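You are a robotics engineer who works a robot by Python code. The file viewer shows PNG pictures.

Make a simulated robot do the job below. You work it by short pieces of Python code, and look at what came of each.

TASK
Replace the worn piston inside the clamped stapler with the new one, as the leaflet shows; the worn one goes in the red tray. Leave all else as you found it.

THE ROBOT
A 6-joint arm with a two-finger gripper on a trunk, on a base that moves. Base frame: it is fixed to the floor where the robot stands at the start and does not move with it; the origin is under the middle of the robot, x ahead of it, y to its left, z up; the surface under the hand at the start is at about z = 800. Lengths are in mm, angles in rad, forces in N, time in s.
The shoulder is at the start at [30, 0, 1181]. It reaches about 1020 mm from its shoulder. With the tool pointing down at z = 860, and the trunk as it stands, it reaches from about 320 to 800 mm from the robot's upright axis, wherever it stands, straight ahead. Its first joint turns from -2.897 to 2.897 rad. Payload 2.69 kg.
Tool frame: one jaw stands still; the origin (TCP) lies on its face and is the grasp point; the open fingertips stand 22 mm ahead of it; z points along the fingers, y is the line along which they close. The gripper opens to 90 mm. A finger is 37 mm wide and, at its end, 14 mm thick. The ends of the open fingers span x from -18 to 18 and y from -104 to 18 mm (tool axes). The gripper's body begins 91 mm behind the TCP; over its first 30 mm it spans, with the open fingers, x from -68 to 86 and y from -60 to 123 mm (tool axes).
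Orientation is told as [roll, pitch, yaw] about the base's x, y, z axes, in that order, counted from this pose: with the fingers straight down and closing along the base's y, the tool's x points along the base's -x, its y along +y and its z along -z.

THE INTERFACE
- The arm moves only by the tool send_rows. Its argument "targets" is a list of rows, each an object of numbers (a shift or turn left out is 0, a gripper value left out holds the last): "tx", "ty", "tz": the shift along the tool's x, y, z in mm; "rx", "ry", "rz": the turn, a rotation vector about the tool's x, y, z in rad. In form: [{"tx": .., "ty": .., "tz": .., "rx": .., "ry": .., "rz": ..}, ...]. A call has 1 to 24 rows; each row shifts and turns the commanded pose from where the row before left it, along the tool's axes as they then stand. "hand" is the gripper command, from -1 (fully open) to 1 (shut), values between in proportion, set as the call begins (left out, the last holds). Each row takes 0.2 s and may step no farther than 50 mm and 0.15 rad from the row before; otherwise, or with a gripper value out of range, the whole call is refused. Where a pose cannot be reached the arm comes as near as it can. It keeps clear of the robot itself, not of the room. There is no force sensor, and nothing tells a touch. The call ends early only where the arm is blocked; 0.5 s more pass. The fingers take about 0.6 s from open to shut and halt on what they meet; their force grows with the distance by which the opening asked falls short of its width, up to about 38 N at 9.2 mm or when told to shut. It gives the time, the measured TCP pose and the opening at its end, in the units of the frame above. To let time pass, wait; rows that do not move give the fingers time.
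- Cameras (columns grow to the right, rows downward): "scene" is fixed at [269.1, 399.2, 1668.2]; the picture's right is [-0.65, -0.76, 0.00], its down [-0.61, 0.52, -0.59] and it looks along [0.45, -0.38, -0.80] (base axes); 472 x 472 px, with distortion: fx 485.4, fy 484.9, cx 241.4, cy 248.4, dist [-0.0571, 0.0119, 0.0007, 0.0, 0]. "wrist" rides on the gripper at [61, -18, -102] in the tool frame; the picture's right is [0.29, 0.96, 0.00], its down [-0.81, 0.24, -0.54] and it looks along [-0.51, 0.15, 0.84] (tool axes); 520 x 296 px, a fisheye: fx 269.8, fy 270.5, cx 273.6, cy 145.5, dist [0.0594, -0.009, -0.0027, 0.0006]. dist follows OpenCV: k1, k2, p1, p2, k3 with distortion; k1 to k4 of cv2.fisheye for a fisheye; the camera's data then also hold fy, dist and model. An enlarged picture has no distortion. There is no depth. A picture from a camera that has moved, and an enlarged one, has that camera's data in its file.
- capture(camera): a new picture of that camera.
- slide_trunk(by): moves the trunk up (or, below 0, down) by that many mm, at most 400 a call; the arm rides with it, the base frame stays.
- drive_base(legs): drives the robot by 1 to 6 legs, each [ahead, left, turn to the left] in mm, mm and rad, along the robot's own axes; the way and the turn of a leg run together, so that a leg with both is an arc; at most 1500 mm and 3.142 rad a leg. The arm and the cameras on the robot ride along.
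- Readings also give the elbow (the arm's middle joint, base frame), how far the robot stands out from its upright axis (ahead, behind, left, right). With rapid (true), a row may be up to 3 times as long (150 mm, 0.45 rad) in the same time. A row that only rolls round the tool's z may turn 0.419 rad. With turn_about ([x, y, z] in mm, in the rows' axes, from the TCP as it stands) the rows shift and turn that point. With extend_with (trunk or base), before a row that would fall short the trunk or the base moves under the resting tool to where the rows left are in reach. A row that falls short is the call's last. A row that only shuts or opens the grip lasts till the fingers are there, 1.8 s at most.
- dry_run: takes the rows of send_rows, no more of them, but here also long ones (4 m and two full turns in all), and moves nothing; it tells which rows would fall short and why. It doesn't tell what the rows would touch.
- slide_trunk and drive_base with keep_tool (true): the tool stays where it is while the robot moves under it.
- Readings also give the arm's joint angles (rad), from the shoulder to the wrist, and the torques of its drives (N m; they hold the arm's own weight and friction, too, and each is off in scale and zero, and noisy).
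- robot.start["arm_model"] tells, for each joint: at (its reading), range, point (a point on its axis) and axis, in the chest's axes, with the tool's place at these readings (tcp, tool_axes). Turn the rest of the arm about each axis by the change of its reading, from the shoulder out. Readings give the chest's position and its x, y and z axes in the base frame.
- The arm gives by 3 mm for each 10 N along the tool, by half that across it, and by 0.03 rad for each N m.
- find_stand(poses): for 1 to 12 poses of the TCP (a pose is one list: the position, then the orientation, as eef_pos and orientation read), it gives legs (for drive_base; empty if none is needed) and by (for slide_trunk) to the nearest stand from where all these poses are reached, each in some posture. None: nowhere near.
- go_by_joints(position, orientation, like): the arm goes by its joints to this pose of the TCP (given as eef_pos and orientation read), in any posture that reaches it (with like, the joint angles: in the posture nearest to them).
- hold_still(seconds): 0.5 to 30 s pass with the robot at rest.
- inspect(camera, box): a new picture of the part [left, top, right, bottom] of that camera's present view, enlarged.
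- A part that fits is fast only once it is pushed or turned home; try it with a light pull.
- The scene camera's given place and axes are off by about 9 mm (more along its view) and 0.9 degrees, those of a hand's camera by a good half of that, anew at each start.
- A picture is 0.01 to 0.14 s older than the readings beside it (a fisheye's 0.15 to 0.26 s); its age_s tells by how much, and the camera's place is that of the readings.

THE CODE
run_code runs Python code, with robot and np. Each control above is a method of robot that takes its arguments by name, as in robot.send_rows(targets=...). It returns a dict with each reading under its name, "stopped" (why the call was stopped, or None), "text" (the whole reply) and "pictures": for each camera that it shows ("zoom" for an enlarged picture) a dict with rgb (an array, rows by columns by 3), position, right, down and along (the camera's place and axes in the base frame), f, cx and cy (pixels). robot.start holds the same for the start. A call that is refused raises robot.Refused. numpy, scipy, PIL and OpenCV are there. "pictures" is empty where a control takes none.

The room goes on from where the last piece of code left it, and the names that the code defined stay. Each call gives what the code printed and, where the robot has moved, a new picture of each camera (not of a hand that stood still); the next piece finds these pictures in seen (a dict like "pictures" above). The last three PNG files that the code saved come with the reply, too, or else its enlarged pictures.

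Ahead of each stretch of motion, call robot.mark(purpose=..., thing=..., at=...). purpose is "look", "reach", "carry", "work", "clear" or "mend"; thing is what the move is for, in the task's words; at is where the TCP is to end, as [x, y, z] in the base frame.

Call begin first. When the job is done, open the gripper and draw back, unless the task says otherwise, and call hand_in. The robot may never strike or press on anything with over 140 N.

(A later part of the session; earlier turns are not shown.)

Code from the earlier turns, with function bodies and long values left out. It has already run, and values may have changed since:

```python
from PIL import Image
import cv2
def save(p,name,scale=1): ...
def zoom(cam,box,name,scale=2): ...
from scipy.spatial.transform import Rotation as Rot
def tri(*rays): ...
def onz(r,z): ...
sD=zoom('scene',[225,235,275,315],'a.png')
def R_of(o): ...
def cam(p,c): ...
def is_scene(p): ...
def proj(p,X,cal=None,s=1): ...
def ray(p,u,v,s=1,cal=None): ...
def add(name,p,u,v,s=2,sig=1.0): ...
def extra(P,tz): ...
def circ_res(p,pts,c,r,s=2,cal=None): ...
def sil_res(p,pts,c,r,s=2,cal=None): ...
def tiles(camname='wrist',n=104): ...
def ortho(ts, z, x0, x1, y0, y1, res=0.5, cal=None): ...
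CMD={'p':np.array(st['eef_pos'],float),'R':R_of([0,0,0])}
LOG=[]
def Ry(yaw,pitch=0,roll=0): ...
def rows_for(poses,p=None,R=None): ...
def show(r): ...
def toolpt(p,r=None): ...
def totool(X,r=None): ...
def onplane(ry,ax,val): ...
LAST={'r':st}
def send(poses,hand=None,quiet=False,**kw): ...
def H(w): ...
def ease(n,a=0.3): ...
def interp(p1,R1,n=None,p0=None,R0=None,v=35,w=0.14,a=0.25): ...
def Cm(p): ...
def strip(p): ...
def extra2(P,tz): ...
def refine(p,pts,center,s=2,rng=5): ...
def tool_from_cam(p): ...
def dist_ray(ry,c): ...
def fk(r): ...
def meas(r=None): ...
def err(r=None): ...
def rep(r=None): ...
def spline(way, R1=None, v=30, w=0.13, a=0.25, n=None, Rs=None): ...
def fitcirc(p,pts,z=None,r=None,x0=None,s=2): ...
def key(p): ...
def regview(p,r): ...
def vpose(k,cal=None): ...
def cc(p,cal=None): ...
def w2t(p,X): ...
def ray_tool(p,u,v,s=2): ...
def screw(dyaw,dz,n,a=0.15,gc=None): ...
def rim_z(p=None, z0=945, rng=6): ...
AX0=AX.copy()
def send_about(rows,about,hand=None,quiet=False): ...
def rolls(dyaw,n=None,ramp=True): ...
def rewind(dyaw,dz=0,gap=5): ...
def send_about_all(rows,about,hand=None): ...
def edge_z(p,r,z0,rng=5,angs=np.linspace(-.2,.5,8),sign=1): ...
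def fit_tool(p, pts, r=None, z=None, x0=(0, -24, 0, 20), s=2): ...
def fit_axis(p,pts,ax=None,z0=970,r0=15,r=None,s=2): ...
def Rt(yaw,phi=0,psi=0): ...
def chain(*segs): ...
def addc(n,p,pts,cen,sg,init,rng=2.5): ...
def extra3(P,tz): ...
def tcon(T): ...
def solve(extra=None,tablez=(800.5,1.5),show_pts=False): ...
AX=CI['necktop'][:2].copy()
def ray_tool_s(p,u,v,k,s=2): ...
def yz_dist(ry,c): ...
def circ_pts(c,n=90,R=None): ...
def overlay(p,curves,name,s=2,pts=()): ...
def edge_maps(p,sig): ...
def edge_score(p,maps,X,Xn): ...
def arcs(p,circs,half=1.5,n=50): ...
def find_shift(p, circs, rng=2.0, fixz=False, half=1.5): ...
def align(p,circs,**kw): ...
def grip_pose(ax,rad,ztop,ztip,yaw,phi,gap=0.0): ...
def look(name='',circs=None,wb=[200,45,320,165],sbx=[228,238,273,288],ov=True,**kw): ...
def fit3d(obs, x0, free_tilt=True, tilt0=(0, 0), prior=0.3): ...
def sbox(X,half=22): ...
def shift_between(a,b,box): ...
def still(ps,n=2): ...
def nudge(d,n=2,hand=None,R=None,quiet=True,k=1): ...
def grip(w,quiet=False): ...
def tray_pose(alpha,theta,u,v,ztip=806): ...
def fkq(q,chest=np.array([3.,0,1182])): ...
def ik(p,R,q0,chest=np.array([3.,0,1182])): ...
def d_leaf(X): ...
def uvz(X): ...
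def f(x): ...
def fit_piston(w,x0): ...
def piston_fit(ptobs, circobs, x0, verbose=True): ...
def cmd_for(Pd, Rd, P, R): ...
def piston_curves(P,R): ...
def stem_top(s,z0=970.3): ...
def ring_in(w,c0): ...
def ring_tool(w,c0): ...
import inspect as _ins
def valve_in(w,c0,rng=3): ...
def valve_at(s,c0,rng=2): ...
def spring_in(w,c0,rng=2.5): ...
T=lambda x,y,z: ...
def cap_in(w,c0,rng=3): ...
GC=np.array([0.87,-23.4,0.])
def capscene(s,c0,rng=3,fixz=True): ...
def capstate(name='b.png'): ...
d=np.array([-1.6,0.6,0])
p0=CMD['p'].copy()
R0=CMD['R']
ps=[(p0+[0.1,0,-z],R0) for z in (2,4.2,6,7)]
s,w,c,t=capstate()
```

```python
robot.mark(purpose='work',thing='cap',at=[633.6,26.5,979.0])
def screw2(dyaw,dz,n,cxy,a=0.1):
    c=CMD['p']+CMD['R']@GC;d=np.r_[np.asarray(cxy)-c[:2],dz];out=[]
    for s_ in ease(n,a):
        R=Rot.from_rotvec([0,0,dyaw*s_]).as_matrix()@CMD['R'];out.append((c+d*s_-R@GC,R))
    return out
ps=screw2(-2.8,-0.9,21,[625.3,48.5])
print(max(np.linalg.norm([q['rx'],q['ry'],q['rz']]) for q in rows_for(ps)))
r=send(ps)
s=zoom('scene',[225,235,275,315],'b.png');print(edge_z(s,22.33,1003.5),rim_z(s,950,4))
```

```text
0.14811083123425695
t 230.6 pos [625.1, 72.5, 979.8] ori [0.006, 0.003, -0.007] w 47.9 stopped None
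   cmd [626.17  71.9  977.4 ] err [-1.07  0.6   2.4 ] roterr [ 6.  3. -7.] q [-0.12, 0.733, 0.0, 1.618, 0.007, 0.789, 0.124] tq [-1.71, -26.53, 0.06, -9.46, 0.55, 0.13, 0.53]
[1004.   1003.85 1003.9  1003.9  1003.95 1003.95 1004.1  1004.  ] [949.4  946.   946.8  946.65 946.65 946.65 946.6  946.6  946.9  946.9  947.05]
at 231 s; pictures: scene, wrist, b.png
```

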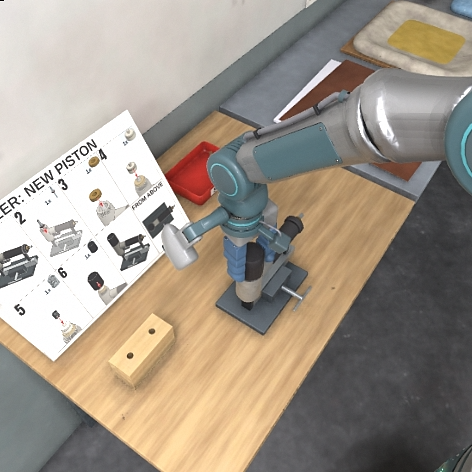

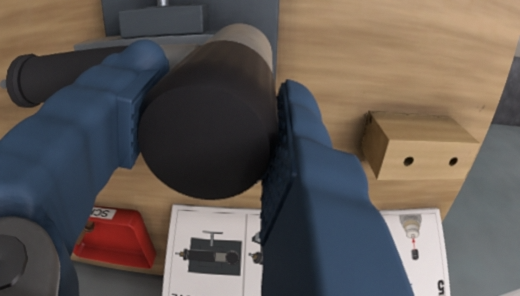

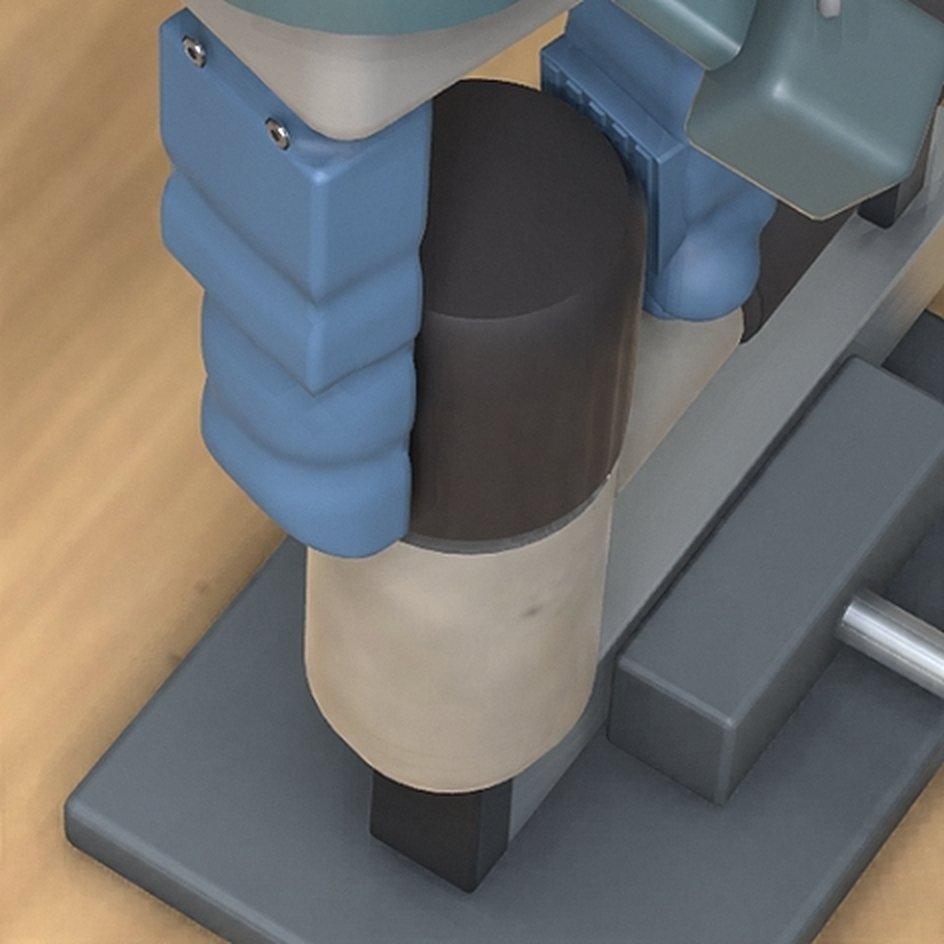

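```python
r=send(screw2(-2.75,-0.7,21,[625.2,48.0]))
s=zoom('scene',[225,235,275,315],'b.png');print(edge_z(s,22.33,1003))
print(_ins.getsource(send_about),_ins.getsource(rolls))
```

```text
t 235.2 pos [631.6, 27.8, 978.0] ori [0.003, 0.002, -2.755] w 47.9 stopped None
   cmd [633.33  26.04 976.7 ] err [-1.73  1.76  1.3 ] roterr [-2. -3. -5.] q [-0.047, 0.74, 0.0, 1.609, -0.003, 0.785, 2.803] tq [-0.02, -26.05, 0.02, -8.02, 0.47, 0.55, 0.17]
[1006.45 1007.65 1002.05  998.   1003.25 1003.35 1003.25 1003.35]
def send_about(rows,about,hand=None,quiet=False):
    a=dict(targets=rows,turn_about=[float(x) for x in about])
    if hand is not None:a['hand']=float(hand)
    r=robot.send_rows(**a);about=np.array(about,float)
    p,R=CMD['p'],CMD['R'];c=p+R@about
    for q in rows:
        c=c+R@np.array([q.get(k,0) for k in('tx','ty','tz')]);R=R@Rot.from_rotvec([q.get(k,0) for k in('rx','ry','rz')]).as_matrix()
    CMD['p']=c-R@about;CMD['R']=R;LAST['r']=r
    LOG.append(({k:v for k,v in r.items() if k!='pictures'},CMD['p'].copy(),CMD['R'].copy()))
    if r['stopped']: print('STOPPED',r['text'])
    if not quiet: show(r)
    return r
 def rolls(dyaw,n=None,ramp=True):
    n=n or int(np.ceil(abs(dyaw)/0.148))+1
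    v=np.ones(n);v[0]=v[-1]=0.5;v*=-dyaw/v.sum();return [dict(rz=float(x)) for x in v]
at 235 s; pictures: scene, wrist, b.png
```

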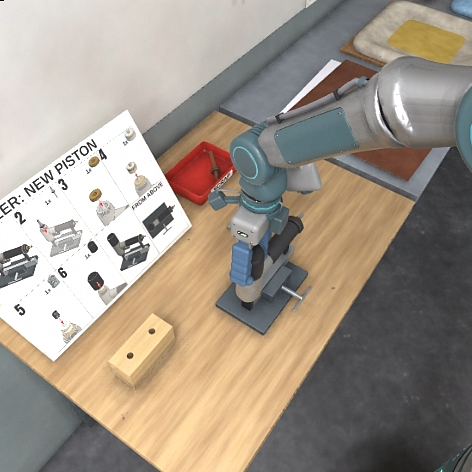

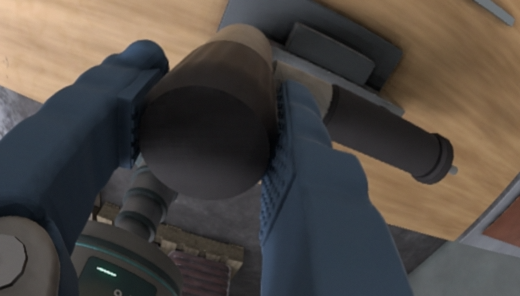

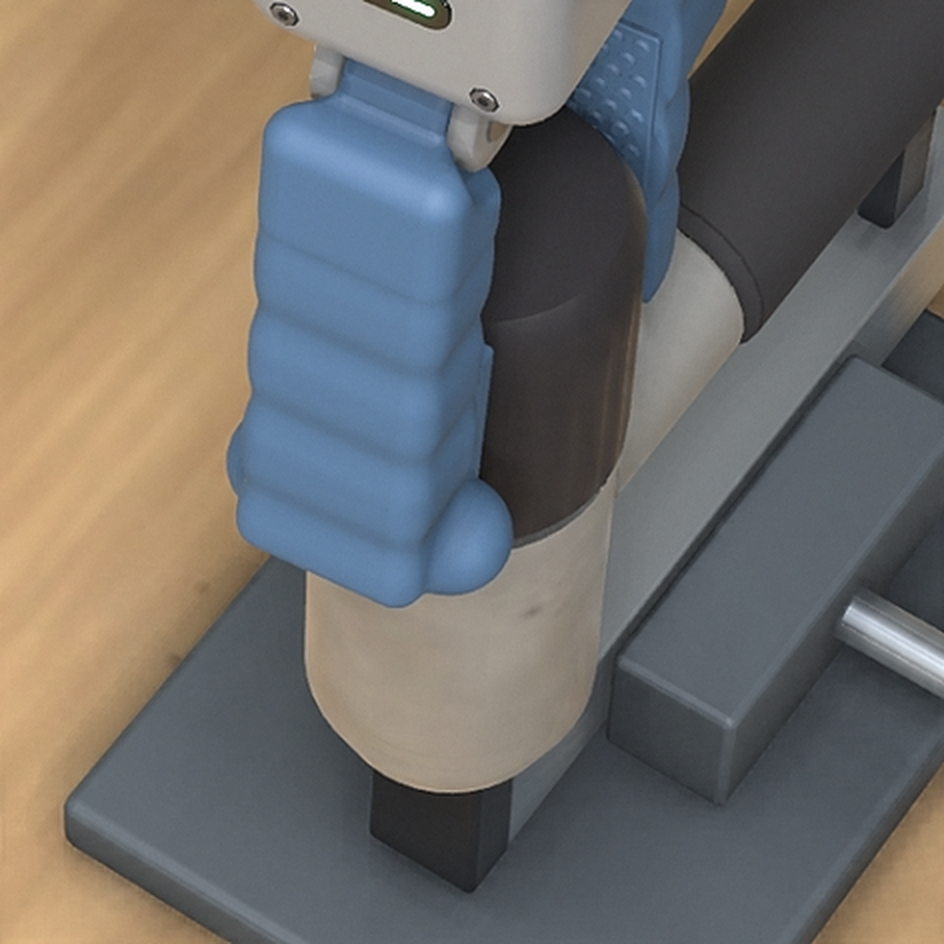

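```python
def stroke(dyaw=5.55,up=0.8,check=True):
    r=send_about_all(rewind(5.55,up),[0.87,-28.4,0],hand=H(63))
    if r['stopped']: return r
    r=send([(CMD['p'].copy(),CMD['R'].copy())]*3,hand=1)
    s=zoom('scene',[225,235,275,315],'a.png');print('   top after regrip',edge_z(s,22.33,1001,6),CMD['p']+CMD['R']@GC)
    return r
r=stroke()
if not r['stopped'] and 46<LAST['r']['gripper_opening' if 'gripper_opening' in LAST['r'] else [k for k in LAST['r'] if 'open' in k or 'width' in k][0]]<52:
    r=send(screw2(-2.8,-1.5,21,[625.2,47.8]))
    s=zoom('scene',[225,235,275,315],'b.png');print(edge_z(s,22.33,1002))
    if not r['stopped']:
        r=send(screw2(-2.75,-0.9,21,[625.2,47.8]))
        s=zoom('scene',[225,235,275,315],'c.png');print(edge_z(s,22.33,1001))
```

```text
t 245.1 pos [613.5, 26.1, 980.5] ori [0.003, -0.001, 2.798] w 62.9 stopped None
   cmd [616.54  26.24 977.5 ] err [-3.04 -0.14  3.  ] roterr [-2.5  1.9 -2. ] q [-0.047, 0.707, 0.0, 1.672, -0.005, 0.759, -2.745] tq [-1.2, -25.47, 0.05, -9.25, 0.45, -0.29, 0.09]
t 246.3 pos [613.7, 26.6, 980.5] ori [0.003, 0.0, 2.794] w 49.5 stopped None
   cmd [616.54  26.24 977.5 ] err [-2.84  0.36  3.  ] roterr [-2.8  1.  -6. ] q [-0.047, 0.709, 0.0, 1.67, -0.005, 0.763, -2.744] tq [-0.71, -25.53, 0.0, -10.38, 0.57, -0.74, 0.15]
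   top after regrip [1003.1  1003.15 1003.15 1003.2  1003.15 1003.15 1003.2  1003.35] [625.2  48.  977.5]
t 250.8 pos [624.8, 73.1, 979.5] ori [0.002, 0.001, 0.0] w 49.5 stopped None
   cmd [626.07  71.2  976.  ] err [-1.27  1.9   3.5 ] roterr [ 2.  1. -0.] q [-0.122, 0.735, 0.0, 1.618, 0.005, 0.785, 0.117] tq [2.29, -24.53, 0.09, -7.25, -0.09, 0.46, 0.06]
[1002.15 1002.2  1002.2  1002.25 1002.2  1002.3  1002.3  1002.4 ]
t 255.3 pos [631.7, 26.6, 979.5] ori [0.004, 0.0, -2.756] w 49.5 stopped None
   cmd [633.33  25.84 975.1 ] err [-1.63  0.76  4.4 ] roterr [-3.7 -1.5 -6. ] q [-0.045, 0.74, 0.0, 1.611, -0.005, 0.787, 2.808] tq [0.51, -25.59, 0.08, -7.84, 0.39, 0.8, 0.01]
[1004.5  1005.3  1000.65  996.4  1001.45 1001.5  1001.4  1001.5 ]
at 255 s; pictures: scene, wrist, a.png, b.png, c.png
```

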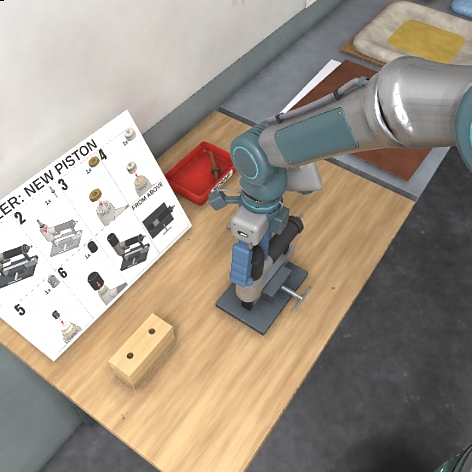

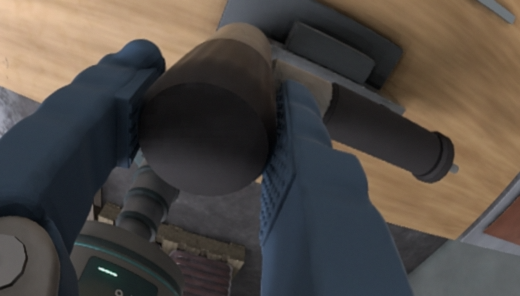

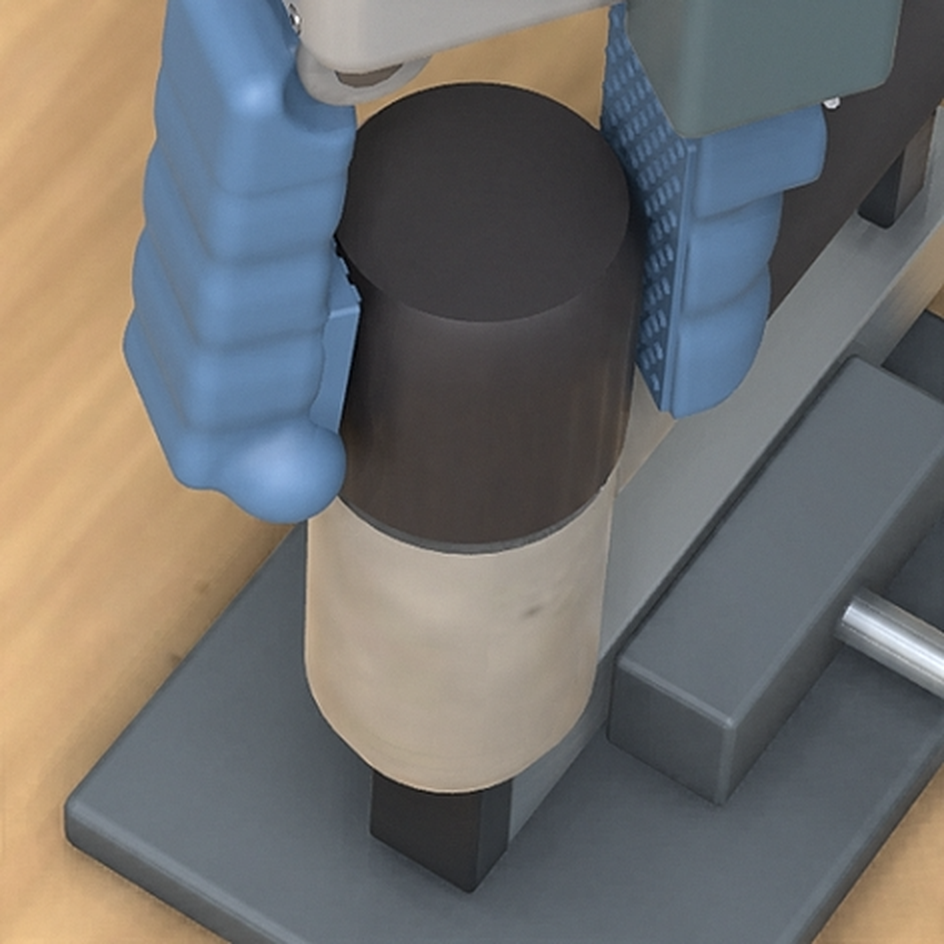

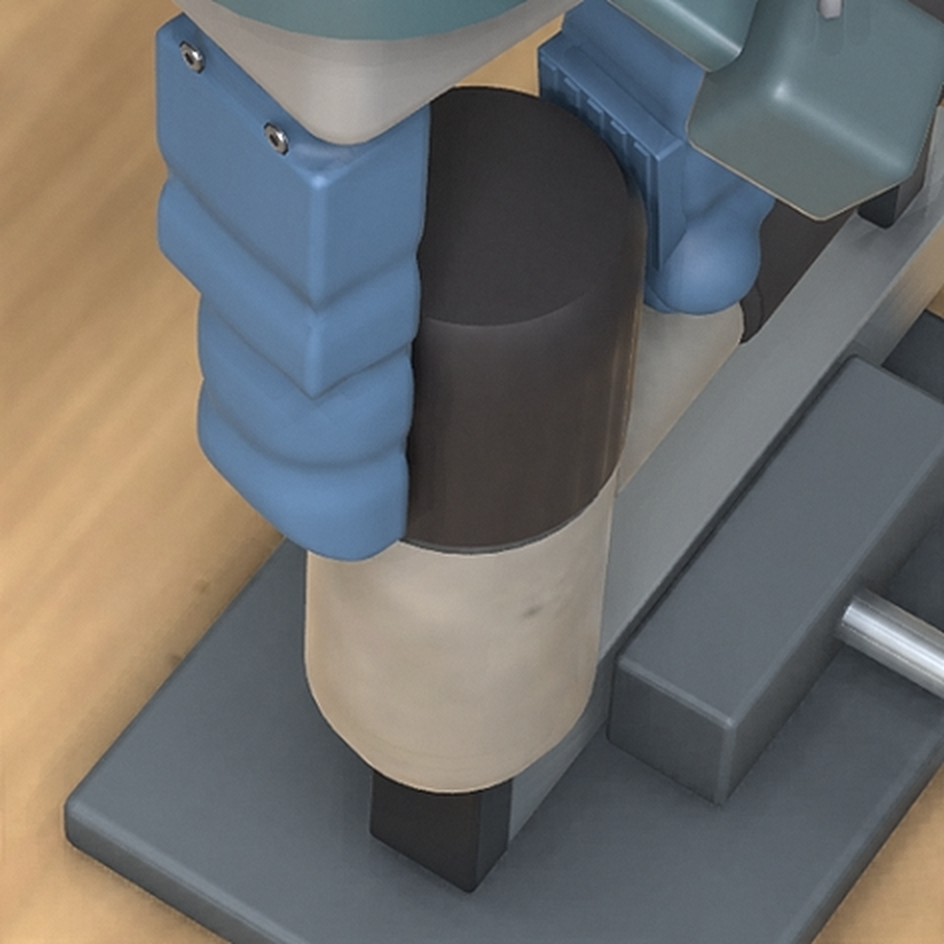

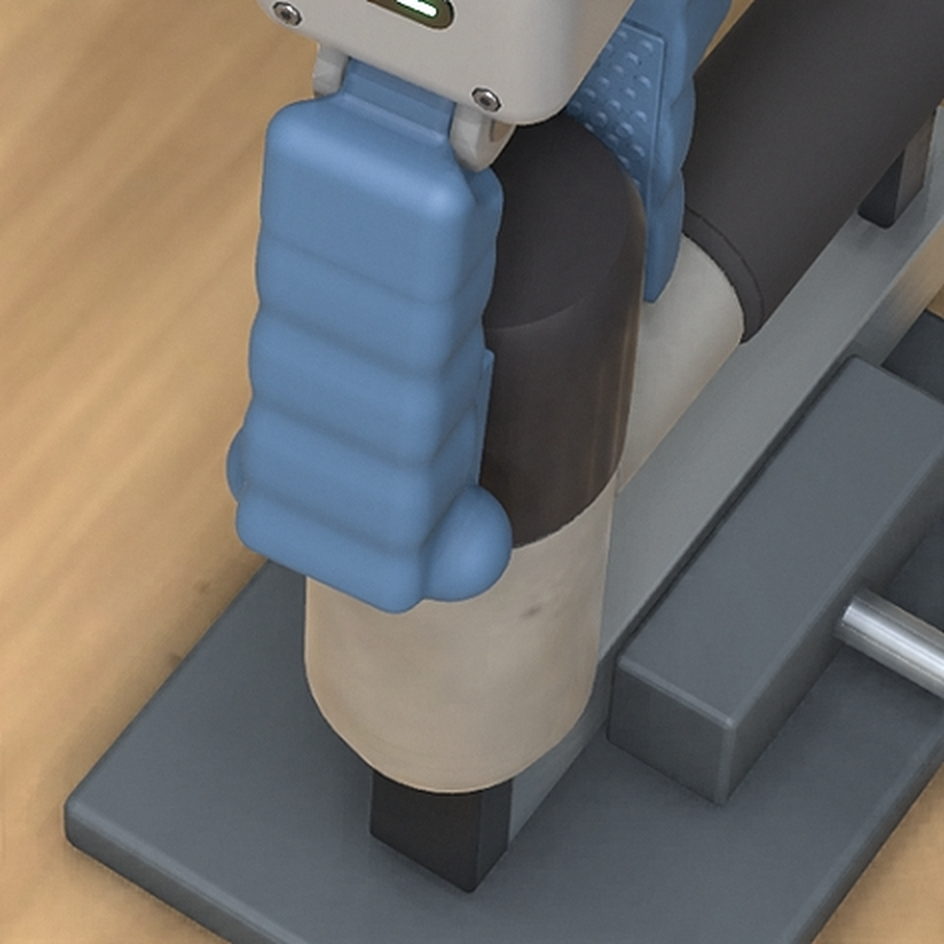

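```python
r=stroke(up=0.5)
if not r['stopped']:
    r=send(screw2(-2.8,-1.0,21,[625.2,47.8]))
    s=zoom('scene',[225,235,275,315],'b.png');print(edge_z(s,22.33,1000))
    if not r['stopped']:
        r=send(screw2(-2.75,-0.85,21,[625.2,47.8]))
        s=zoom('scene',[225,235,275,315],'c.png');print(edge_z(s,22.33,1000))
```

```text
t 265.3 pos [613.5, 25.5, 978.9] ori [0.001, -0.003, 2.797] w 62.6 stopped None
   cmd [616.54  26.04 975.6 ] err [-3.04 -0.54  3.3 ] roterr [ 0.1  3.2 -3. ] q [-0.047, 0.709, 0.0, 1.67, -0.003, 0.759, -2.747] tq [-1.02, -25.35, -0.02, -8.27, 0.42, 0.2, 0.07]
t 266.5 pos [614.0, 26.2, 978.9] ori [0.003, -0.003, 2.797] w 48.9 stopped None
   cmd [616.54  26.04 975.6 ] err [-2.54  0.16  3.3 ] roterr [-1.8  3.8 -3. ] q [-0.047, 0.71, 0.0, 1.669, -0.003, 0.763, -2.745] tq [0.21, -25.16, -0.25, -9.49, 0.27, -0.18, 0.08]
   top after regrip [1001.4  1001.35 1001.45 1001.4  1001.4  1001.4  1001.5  1001.45] [625.2  47.8 975.6]
t 271.1 pos [623.1, 72.4, 978.3] ori [0.004, -0.001, 0.002] w 48.9 stopped None
   cmd [626.07  71.2  974.6 ] err [-2.97  1.2   3.7 ] roterr [ 4. -1.  2.] q [-0.122, 0.735, 0.0, 1.623, 0.005, 0.778, 0.117] tq [1.87, -23.83, 0.12, -7.6, -0.09, 0.7, 0.19]
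[1000.5  1000.4  1000.45 1000.4  1000.5  1000.45 1000.55 1000.5 ]
t 275.8 pos [631.9, 26.7, 977.4] ori [0.006, -0.001, -2.755] w 48.9 stopped None
   cmd [633.33  25.84 973.75] err [-1.43  0.86  3.65] roterr [-5.9 -1.4 -5. ] q [-0.045, 0.742, 0.0, 1.609, -0.007, 0.785, 2.805] tq [2.41, -25.72, -0.01, -7.84, -0.22, 0.72, -0.08]
[1004.95  998.3   999.8   995.35  999.55  999.55  999.6   999.55]
at 276 s; pictures: scene, wrist, a.png, b.png, c.png
```

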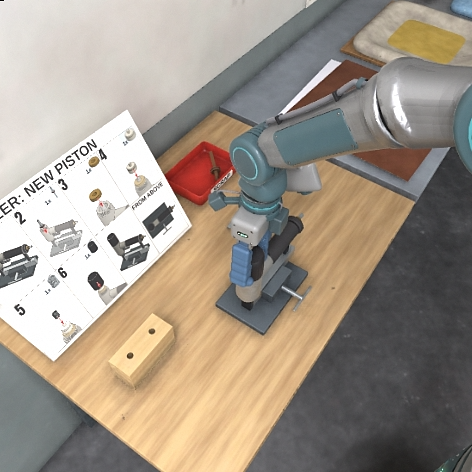

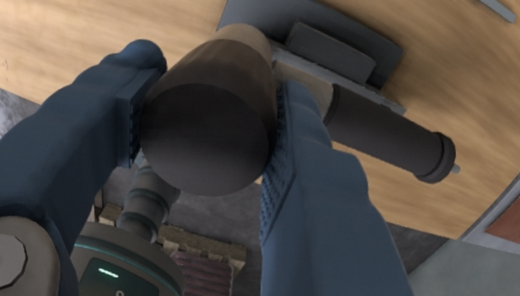

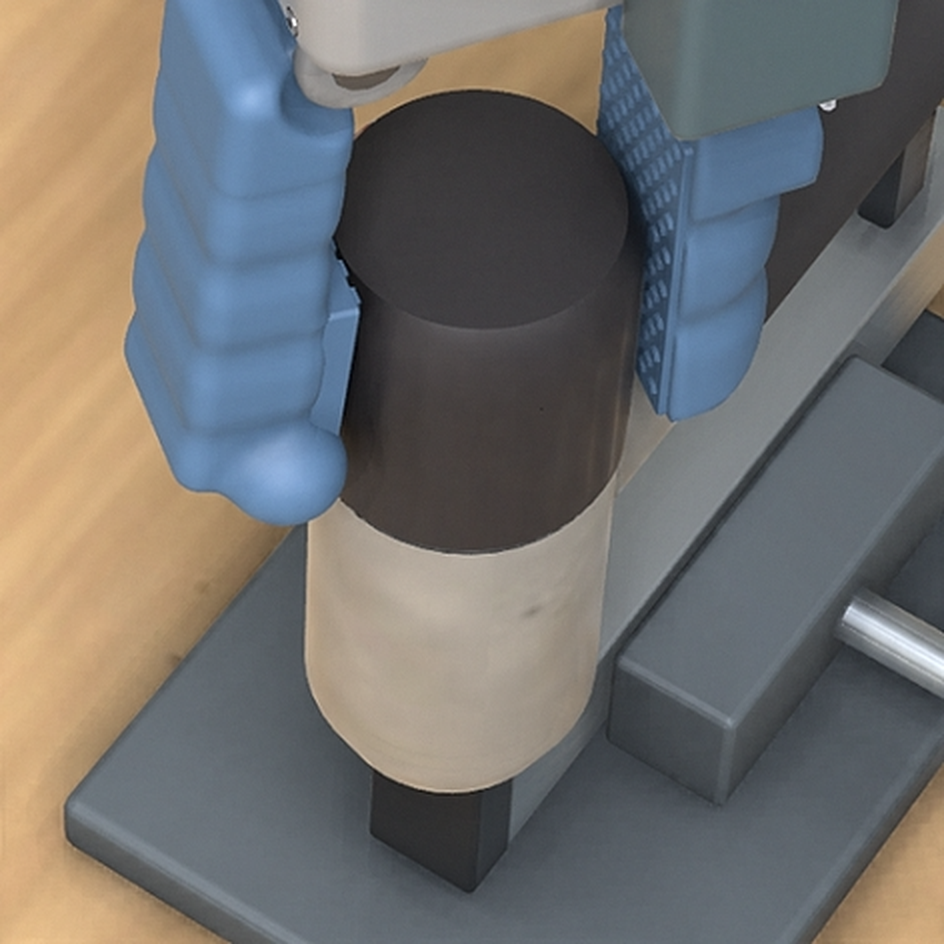

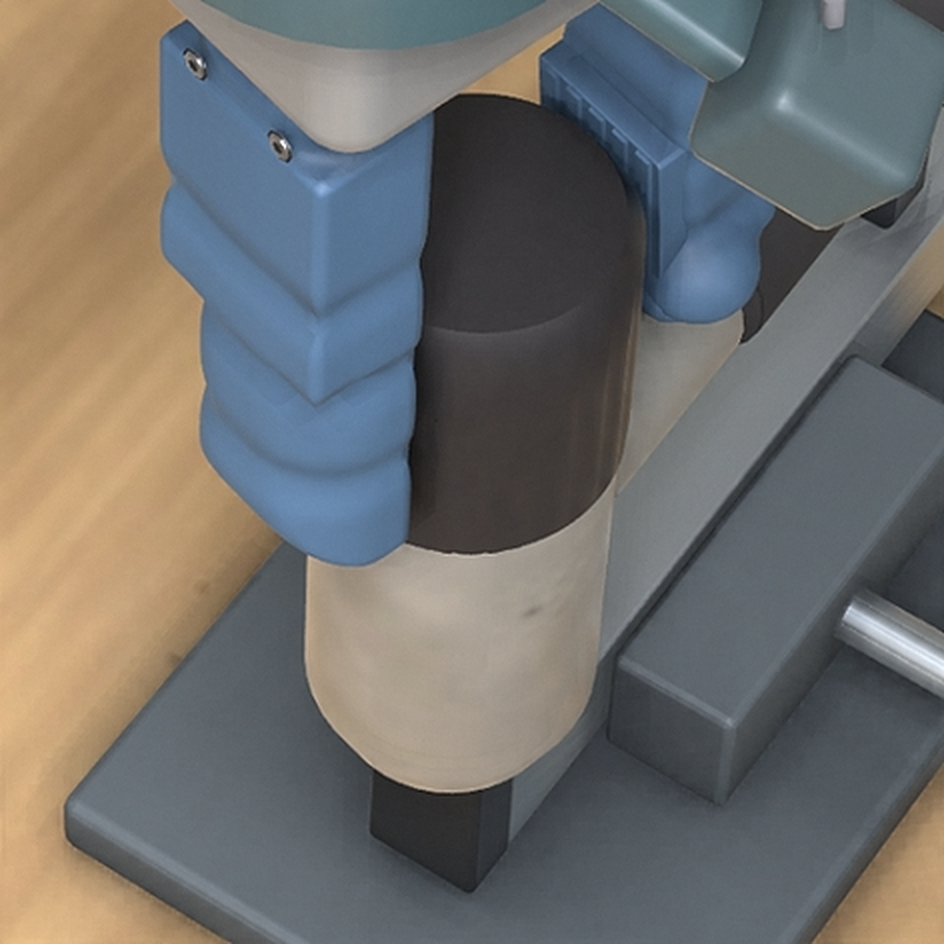

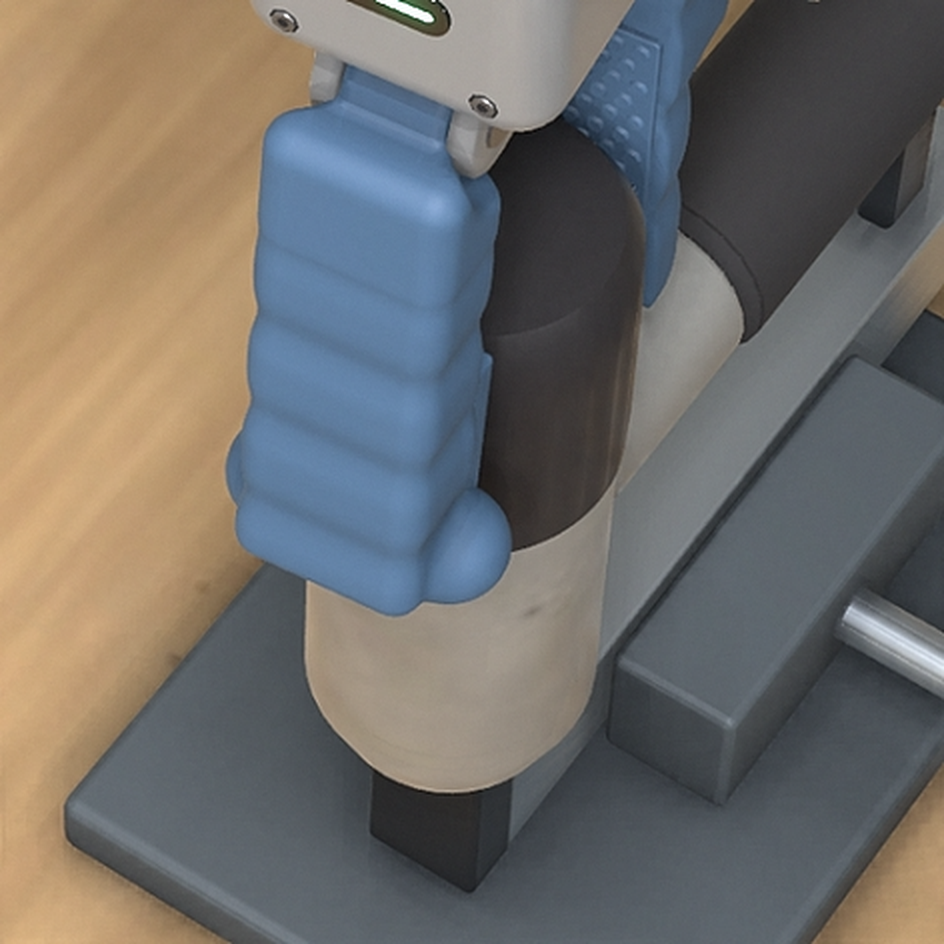

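```python
for L in LOG[:14]:
    q=L[0];print(round(q['time'],1) if 'time' in q else [k for k in q][:3],np.round(q['orientation'],3),round(float(np.arctan2(-L[2][1,0],-L[2][0,0])),3),[ (k,v[-1]) for k,v in q.items() if 'torq' in k])
r=stroke(up=0.5)
if not r['stopped']:
    r=send(screw2(-2.8,-1.0,21,[625.2,47.8]))
    s=zoom('scene',[225,235,275,315],'b.png');print(edge_z(s,22.33,999))
```

```text
3.6 [ 0.    0.01 -1.3 ] -1.3 [('joint torques', 0.0)]
6.8 [-0.   -0.   -2.75] -2.75 [('joint torques', 0.01)]
8.2 [-0.   -0.01 -2.75] -2.75 [('joint torques', 0.08)]
9.2 [ 0.    0.   -2.75] -2.75 [('joint torques', -0.01)]
14.0 [ 0.  0. -0.] 0.0 [('joint torques', 0.06)]
18.8 [0.01 0.   2.8 ] 2.8 [('joint torques', 0.0)]
23.6 [0.  0.  0.1] 0.098 [('joint torques', 0.01)]
28.2 [ 0.   -0.01 -2.75] -2.75 [('joint torques', 0.1)]
29.5 [ 0.   -0.01 -2.75] -2.75 [('joint torques', 0.18)]
34.0 [ 0. -0.  0.] 0.0 [('joint torques', 0.07)]
38.7 [ 0.   -0.01  2.8 ] 2.8 [('joint torques', 0.01)]
43.4 [-0.    0.01  0.1 ] 0.098 [('joint torques', 0.02)]
48.0 [ 0.    0.   -2.76] -2.75 [('joint torques', 0.1)]
49.1 [ 0.    0.   -2.76] -2.75 [('joint torques', 0.1)]
t 286.0 pos [613.8, 27.0, 979.2] ori [0.004, -0.002, 2.798] w 62.9 stopped None
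   cmd [616.54  26.04 974.25] err [-2.74  0.96  4.95] roterr [-3.1  3.2 -2. ] q [-0.047, 0.71, 0.0, 1.672, -0.003, 0.757, -2.747] tq [0.53, -24.85, -0.24, -8.85, 0.21, -0.01, 0.09]
t 287.1 pos [614.0, 28.2, 977.8] ori [0.002, -0.002, 2.798] w 48.3 stopped None
   cmd [616.54  26.04 974.25] err [-2.54  2.16  3.55] roterr [-1.2  2.6 -2. ] q [-0.047, 0.71, 0.0, 1.674, -0.002, 0.757, -2.749] tq [1.51, -24.97, 0.04, -8.0, 0.24, 0.09, 0.08]
   top after regrip [999.6  999.65 999.6  999.65 999.7  999.65 999.6  999.5 ] [625.2   47.8  974.25]
t 291.8 pos [618.4, 73.5, 977.3] ori [0.008, 0.004, 0.041] w 49.1 stopped None
   cmd [626.07  71.2  973.25] err [-7.67  2.3   4.05] roterr [ 7.9  4.2 41. ] q [-0.119, 0.737, 0.0, 1.63, 0.014, 0.778, 0.068] tq [5.97, -25.39, -0.06, -13.77, -0.38, -3.54, 1.32]
[1003.75 1002.3   999.    998.85  999.    998.9   999.1   999.05]
at 292 s; pictures: scene, wrist, a.png, b.png
```

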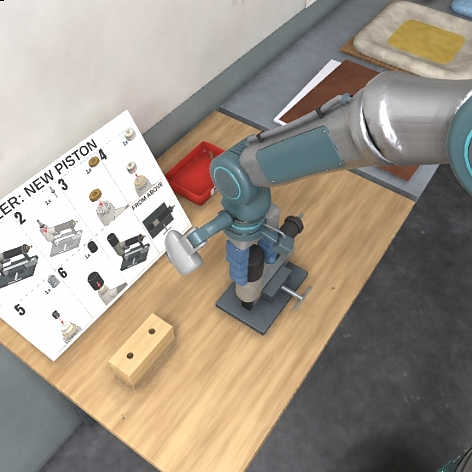

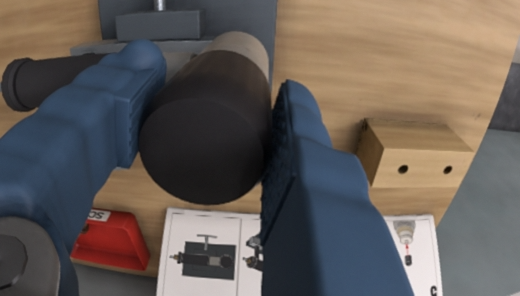

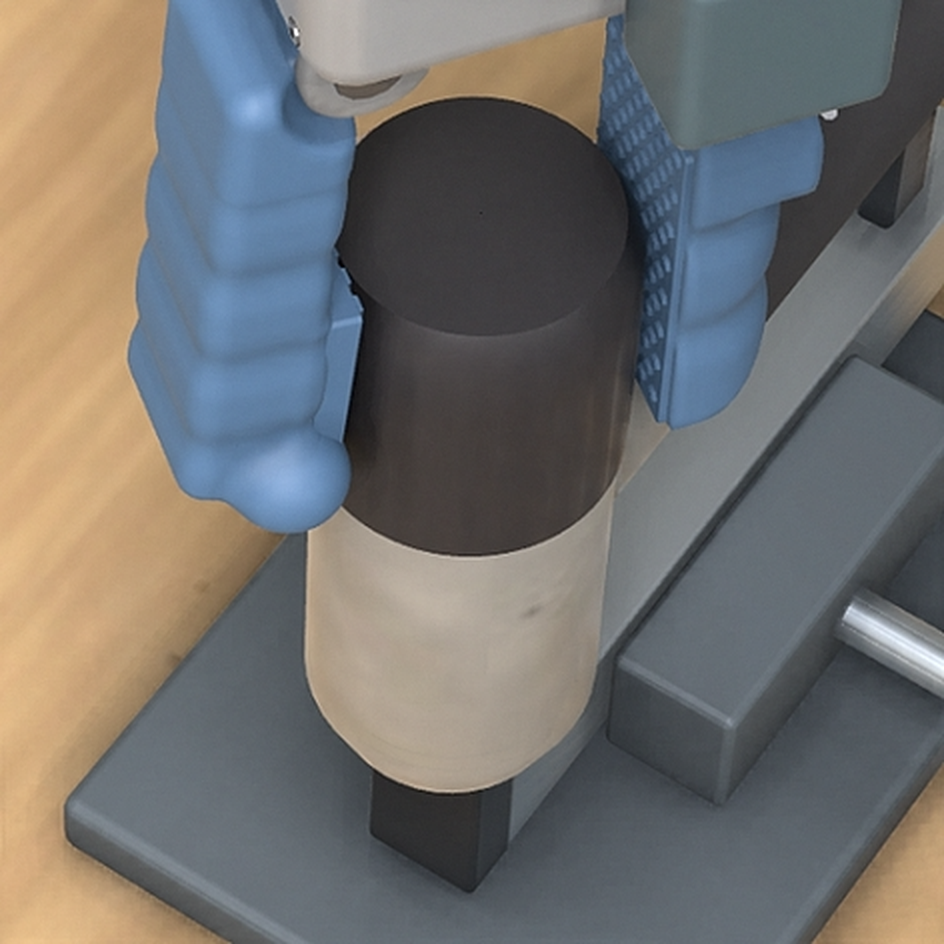

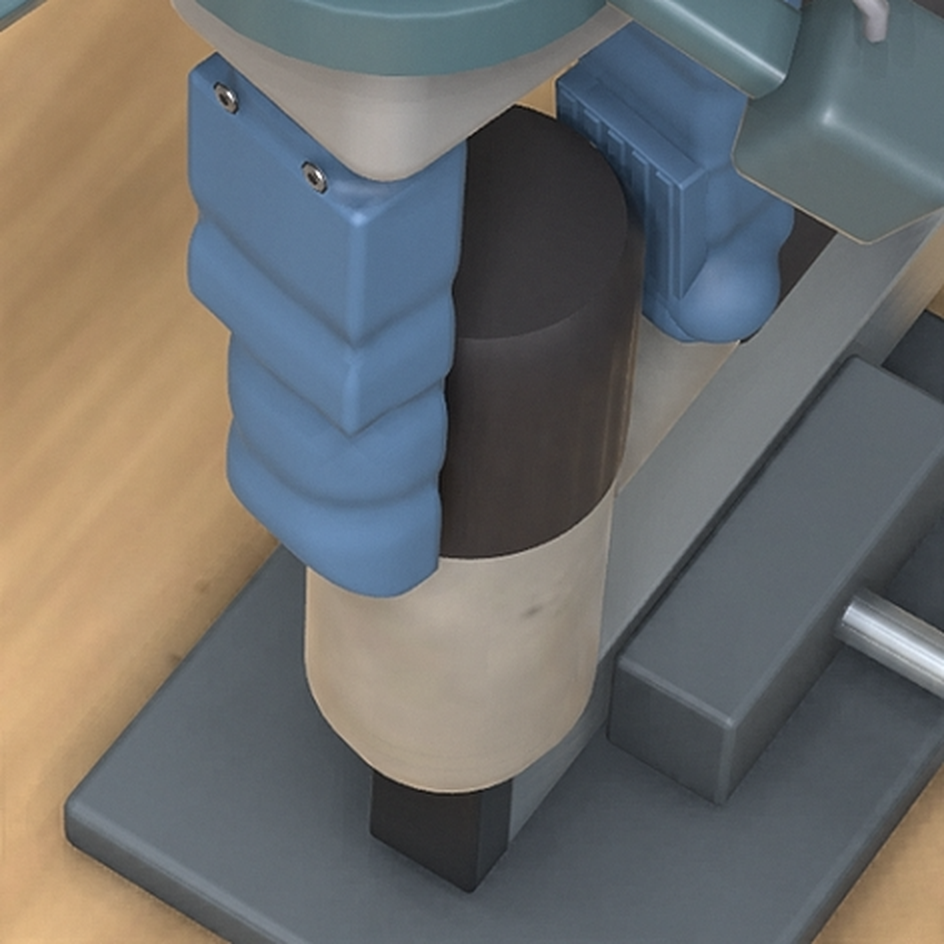

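```python
cands=[]
for k,v in list(globals().items()):
    if isinstance(v,dict) and 'rgb' in v and 'position' in v and is_scene(v):
        cands.append((k,v['rgb'].shape,round(v['f']),round(v['cx'],1),round(v['cy'],1)))
print(cands)
print(round(s['f']),s['cx'],s['cy'])
import os;print([f for f in os.listdir('.') if f.endswith('.png')])
print(AX0,AX)
```

```text
[('z1', (472, 472, 3), 2777, 1401.1, 169.1), ('z2', (472, 472, 3), 2674, 755.3, 324.2), ('z3', (472, 472, 3), 2822, 1004.3, 138.6), ('sB', (472, 472, 3), 1521, 161.7, 183.6), ('sC', (472, 472, 3), 2376, 736.0, -253.2), ('sD', (472, 472, 3), 2858, 185.3, 78.8), ('sE', (472, 472, 3), 2165, 399.2, 531.7), ('sF', (472, 472, 3), 5674, 1278.4, -663.1), ('s', (472, 472, 3), 2858, 185.3, 78.8), ('g2', (472, 472, 3), 2825, -428.8, 490.8), ('s1g', (472, 472, 3), 2531, -70.7, 384.9), ('s2g', (472, 472, 3), 2690, 174.3, 324.3), ('s3', (472, 472, 3), 2540, 190.6, 175.1), ('s5', (472, 472, 3), 2540, 190.6, 175.1), ('s6', (472, 472, 3), 2540, 190.6, 175.1), ('s7', (472, 472, 3), 2858, 185.3, 78.8), ('s8', (472, 472, 3), 2858, 185.3, 78.8), ('s9', (472, 472, 3), 2858, 185.3, 78.8), ('s10', (472, 472, 3), 5155, 144.5, -986.4), ('s11', (472, 472, 3), 5155, 144.5, -986.4), ('sa', (472, 472, 3), 5076, 146.0, 56.8), ('s6a', (472, 472, 3), 2931, 159.7, 201.9), ('sb', (472, 472, 3), 5076, 146.0, 56.8), ('s7a', (472, 472, 3), 4576, 149.9, 97.7), ('s8a', (472, 472, 3), 4576, 149.9, 97.7), ('s9a', (472, 472, 3), 4576, 149.9, 97.7), ('s12', (472, 472, 3), 4576, 149.9, 97.7), ('s13', (472, 472, 3), 4576, 149.9, 97.7), ('s14', (472, 472, 3), 4233, 152.2, 125.8), ('s15', (472, 472, 3), 5115, 208.6, -1350.5), ('s16', (472, 472, 3), 6022, 141.5, 5.2), ('s17', (472, 472, 3), 4401, 157.9, 76.0), ('s18', (472, 472, 3), 4401, 157.9, 76.0), ('s19',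 (472, 472, 3), 4401, 157.9, 76.0), ('s20', (472, 472, 3), 4233, 160.9, 125.8), ('s21', (472, 472, 3), 5320, 141.6, 36.9), ('s23', (472, 472, 3), 4765, 151.5, 62.7), ('s24', (472, 472, 3), 4765, 151.5, 62.7), ('s25', (472, 472, 3), 3571, 165.3, 165.3), ('s26', (472, 472, 3), 2407, 183.4, 265.2), ('s26b', (472, 472, 3), 4980, 137.4, 85.9), ('s27', (472, 472, 3), 2064, 349.0, 592.8), ('s28', (472, 472, 3), 1894, 319.9, 504.6), ('s29', (472, 472, 3), 1894, 319.9, 504.6), ('s30', (472, 472, 3), 4723, 1138.3, -493.5), ('s31', (472, 472, 3), 4723, 1138.3, -493.5), ('s33', (472, 472, 3), 4723, 1138.3, -493.5), ('s34', (472, 472, 3), 2858, 173.2, 238.2), ('s34b', (472, 472, 3), 4980, 137.4, 85.9), ('s35', (472, 472, 3), 3685, 147.6, 170.6), ('s36', (472, 472, 3), 4083, 146.4, 138.1), ('s37', (472, 472, 3), 4765, 151.5, 62.7), ('s38', (472, 472, 3), 4765, 151.5, 62.7), ('s39', (472, 472, 3), 4765, 151.5, 62.7), ('s40', (472, 472, 3), 4765, 151.5, 62.7), ('s41', (472, 472, 3), 4765, 151.5, 62.7), ('s42', (472, 472, 3), 4765, 151.5, 62.7), ('s45', (472, 472, 3), 4394, 158.0, 112.6), ('s2', (472, 472, 3), 3716, 548.4, -1159.9)]
2858 185.3 78.8
['a.png', 'c.png', 'b.png']
[623.38  50.51] [623.45  50.45]
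at 292 s; pictures: none, as the robot has not moved
```

```python
s=zoom('scene',[225,235,275,315],'b.png')
ang=np.linspace(.05,.6,8)
for nm in ['sD','s7','s8','s9']:
    print(nm,edge_z(globals()[nm],22.33,999,3,angs=ang),rim_z(globals()[nm],945,3))
print('now',edge_z(s,22.33,999,3,angs=ang),rim_z(s,945,3))
A=sD['rgb'];B=s['rgb']
crop=lambda im:cv2.resize(im[140:300,200:330],None,fx=4,fy=4,interpolation=cv2.INTER_CUBIC)
Image.fromarray(np.hstack([crop(A),crop(B)])).save('a.png');save(sD,'c.png',2)
print(shift_between(sD,s,[235,255,300,290]),shift_between(sD,s,[240,150,300,180]),shift_between(sD,s,[170,370,280,440]))
```

```text
sD [998.8  998.85 999.   999.05 999.05 999.1  998.9  999.05] [945.4  945.35 945.25 945.35 945.3  945.4  945.35 945.35 945.35 945.4  945.55]
s7 [1001.55 1001.5  1001.5  1001.5  1001.45 1001.5  1001.55 1001.65] [946.8  945.35 946.8  946.6  946.65 946.65 946.6  946.6  946.9  946.95 947.2 ]
s8 [1001.95 1001.95 1001.95 1001.95 1001.95 1001.95 1001.95 1001.95] [946.8  946.8  946.8  946.6  946.65 946.65 946.6  946.55 946.9  946.9  947.  ]
s9 [ 996.8  1001.2   996.5   996.45 1000.6   996.35  996.85  999.6 ] [945.6  945.75 946.8  946.65 946.65 946.65 946.6  946.55 946.9  946.9  947.  ]
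now [998.85 998.95 998.95 998.95 999.   999.1  999.05 999.  ] [947.85 947.2  942.   945.75 945.25 945.4  945.3  945.35 945.35 945.4  945.55]
(array([-0.02, -0.  ]), np.float32(0.99887145)) (array([ -3.85, 207.11]), np.float32(0.8768246)) (array([-0., -0.]), np.float32(0.9990513))
at 292 s; pictures: b.png, a.png, c.png
```

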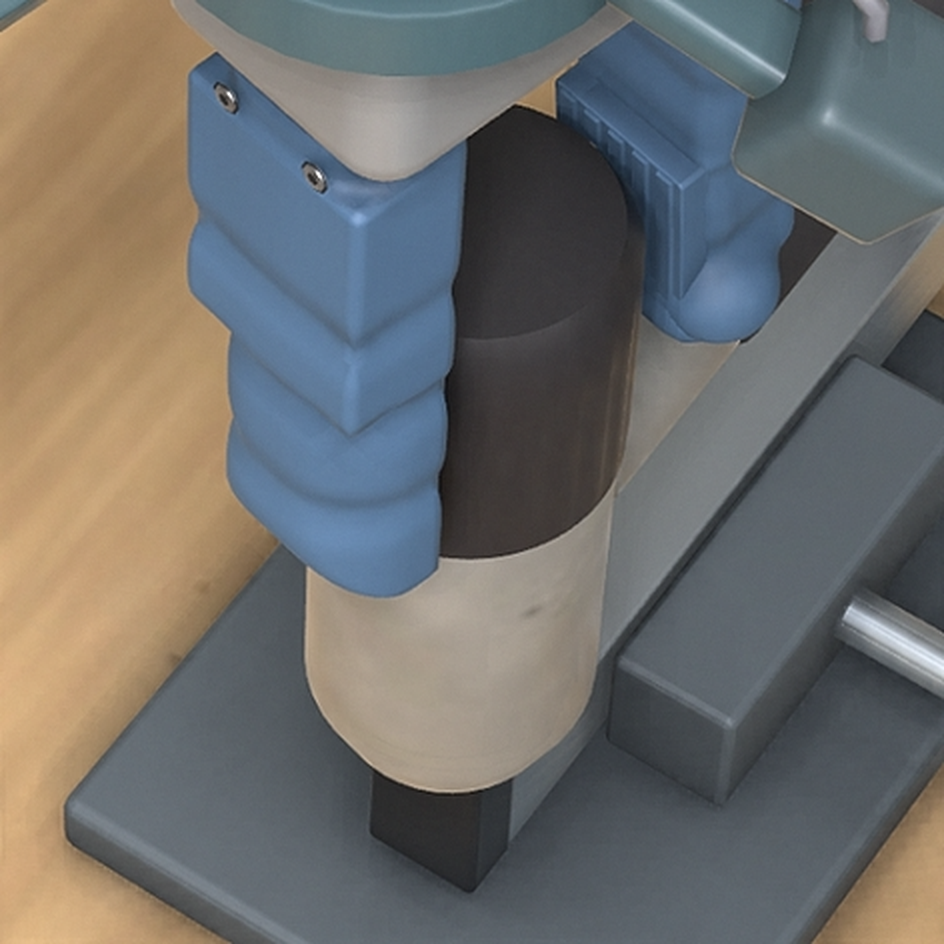

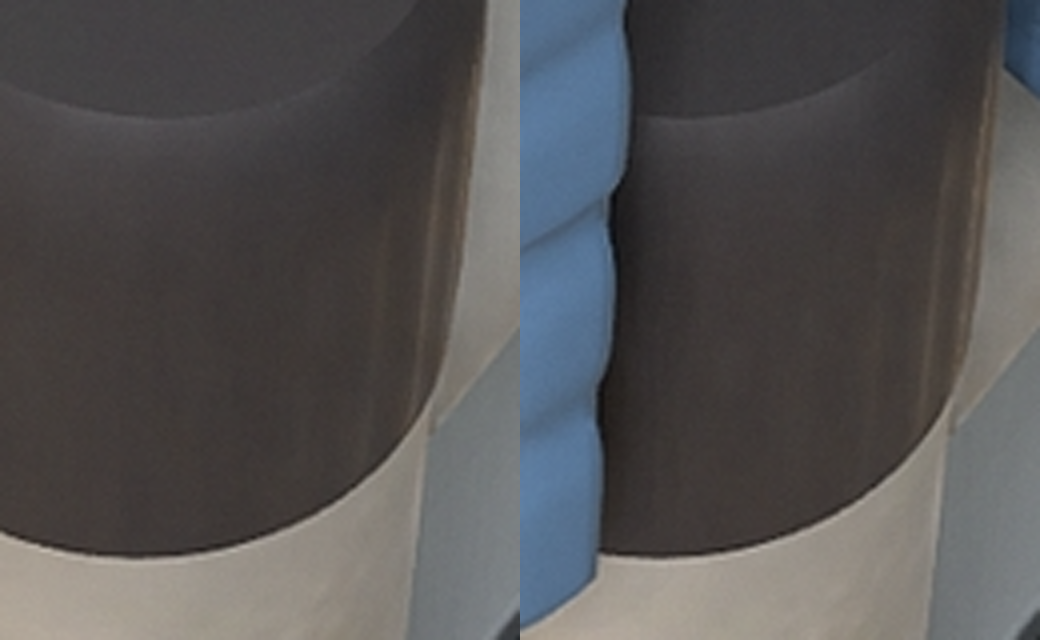

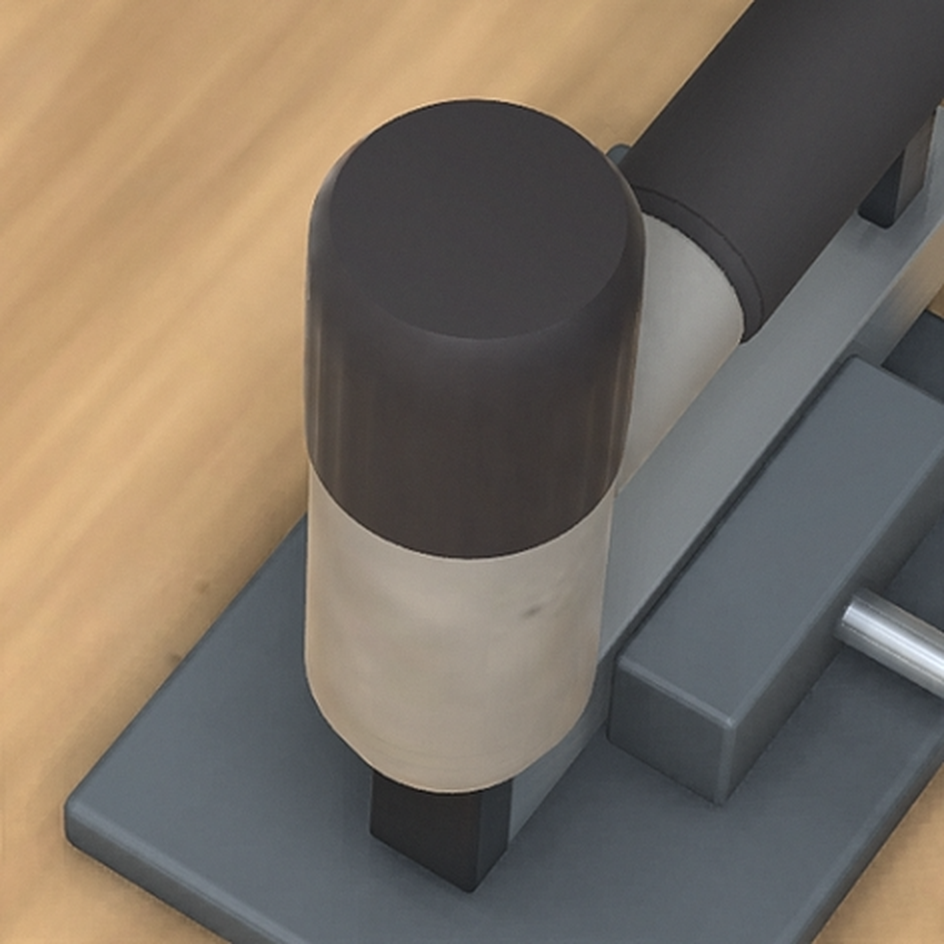

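```python
p0=CMD['p'].copy()
robot.mark(purpose='work',thing='cap',at=[620.0,73.0,977.5])
ps=[(p0+[-1.5,0,1.2],Ry(0.012)),(p0+[-3,0,2.8],Ry(0.022)),(p0+[-3.5,0,4.2],Ry(0.025))]
r=send(still(ps,1))
s=zoom('scene',[225,235,275,315],'b.png')
print(edge_z(s,22.33,999,3,angs=ang),shift_between(sD,s,[240,255,300,290]))
```

```text
t 292.7 pos [618.4, 73.4, 977.3] ori [0.008, 0.002, 0.041] w 49.1 stopped None
   cmd [622.57  71.2  977.45] err [-4.17  2.2  -0.15] roterr [ 7.9  2.3 16. ] q [-0.119, 0.73, 0.0, 1.639, 0.014, 0.771, 0.07] tq [5.57, -27.99, 0.01, -12.68, -0.78, -1.23, 0.7]
[999.05 999.   998.95 998.95 999.05 999.1  999.05 999.05] (array([-0.03, -0.01]), np.float32(0.9988804))
at 293 s; pictures: scene, wrist, b.png
```

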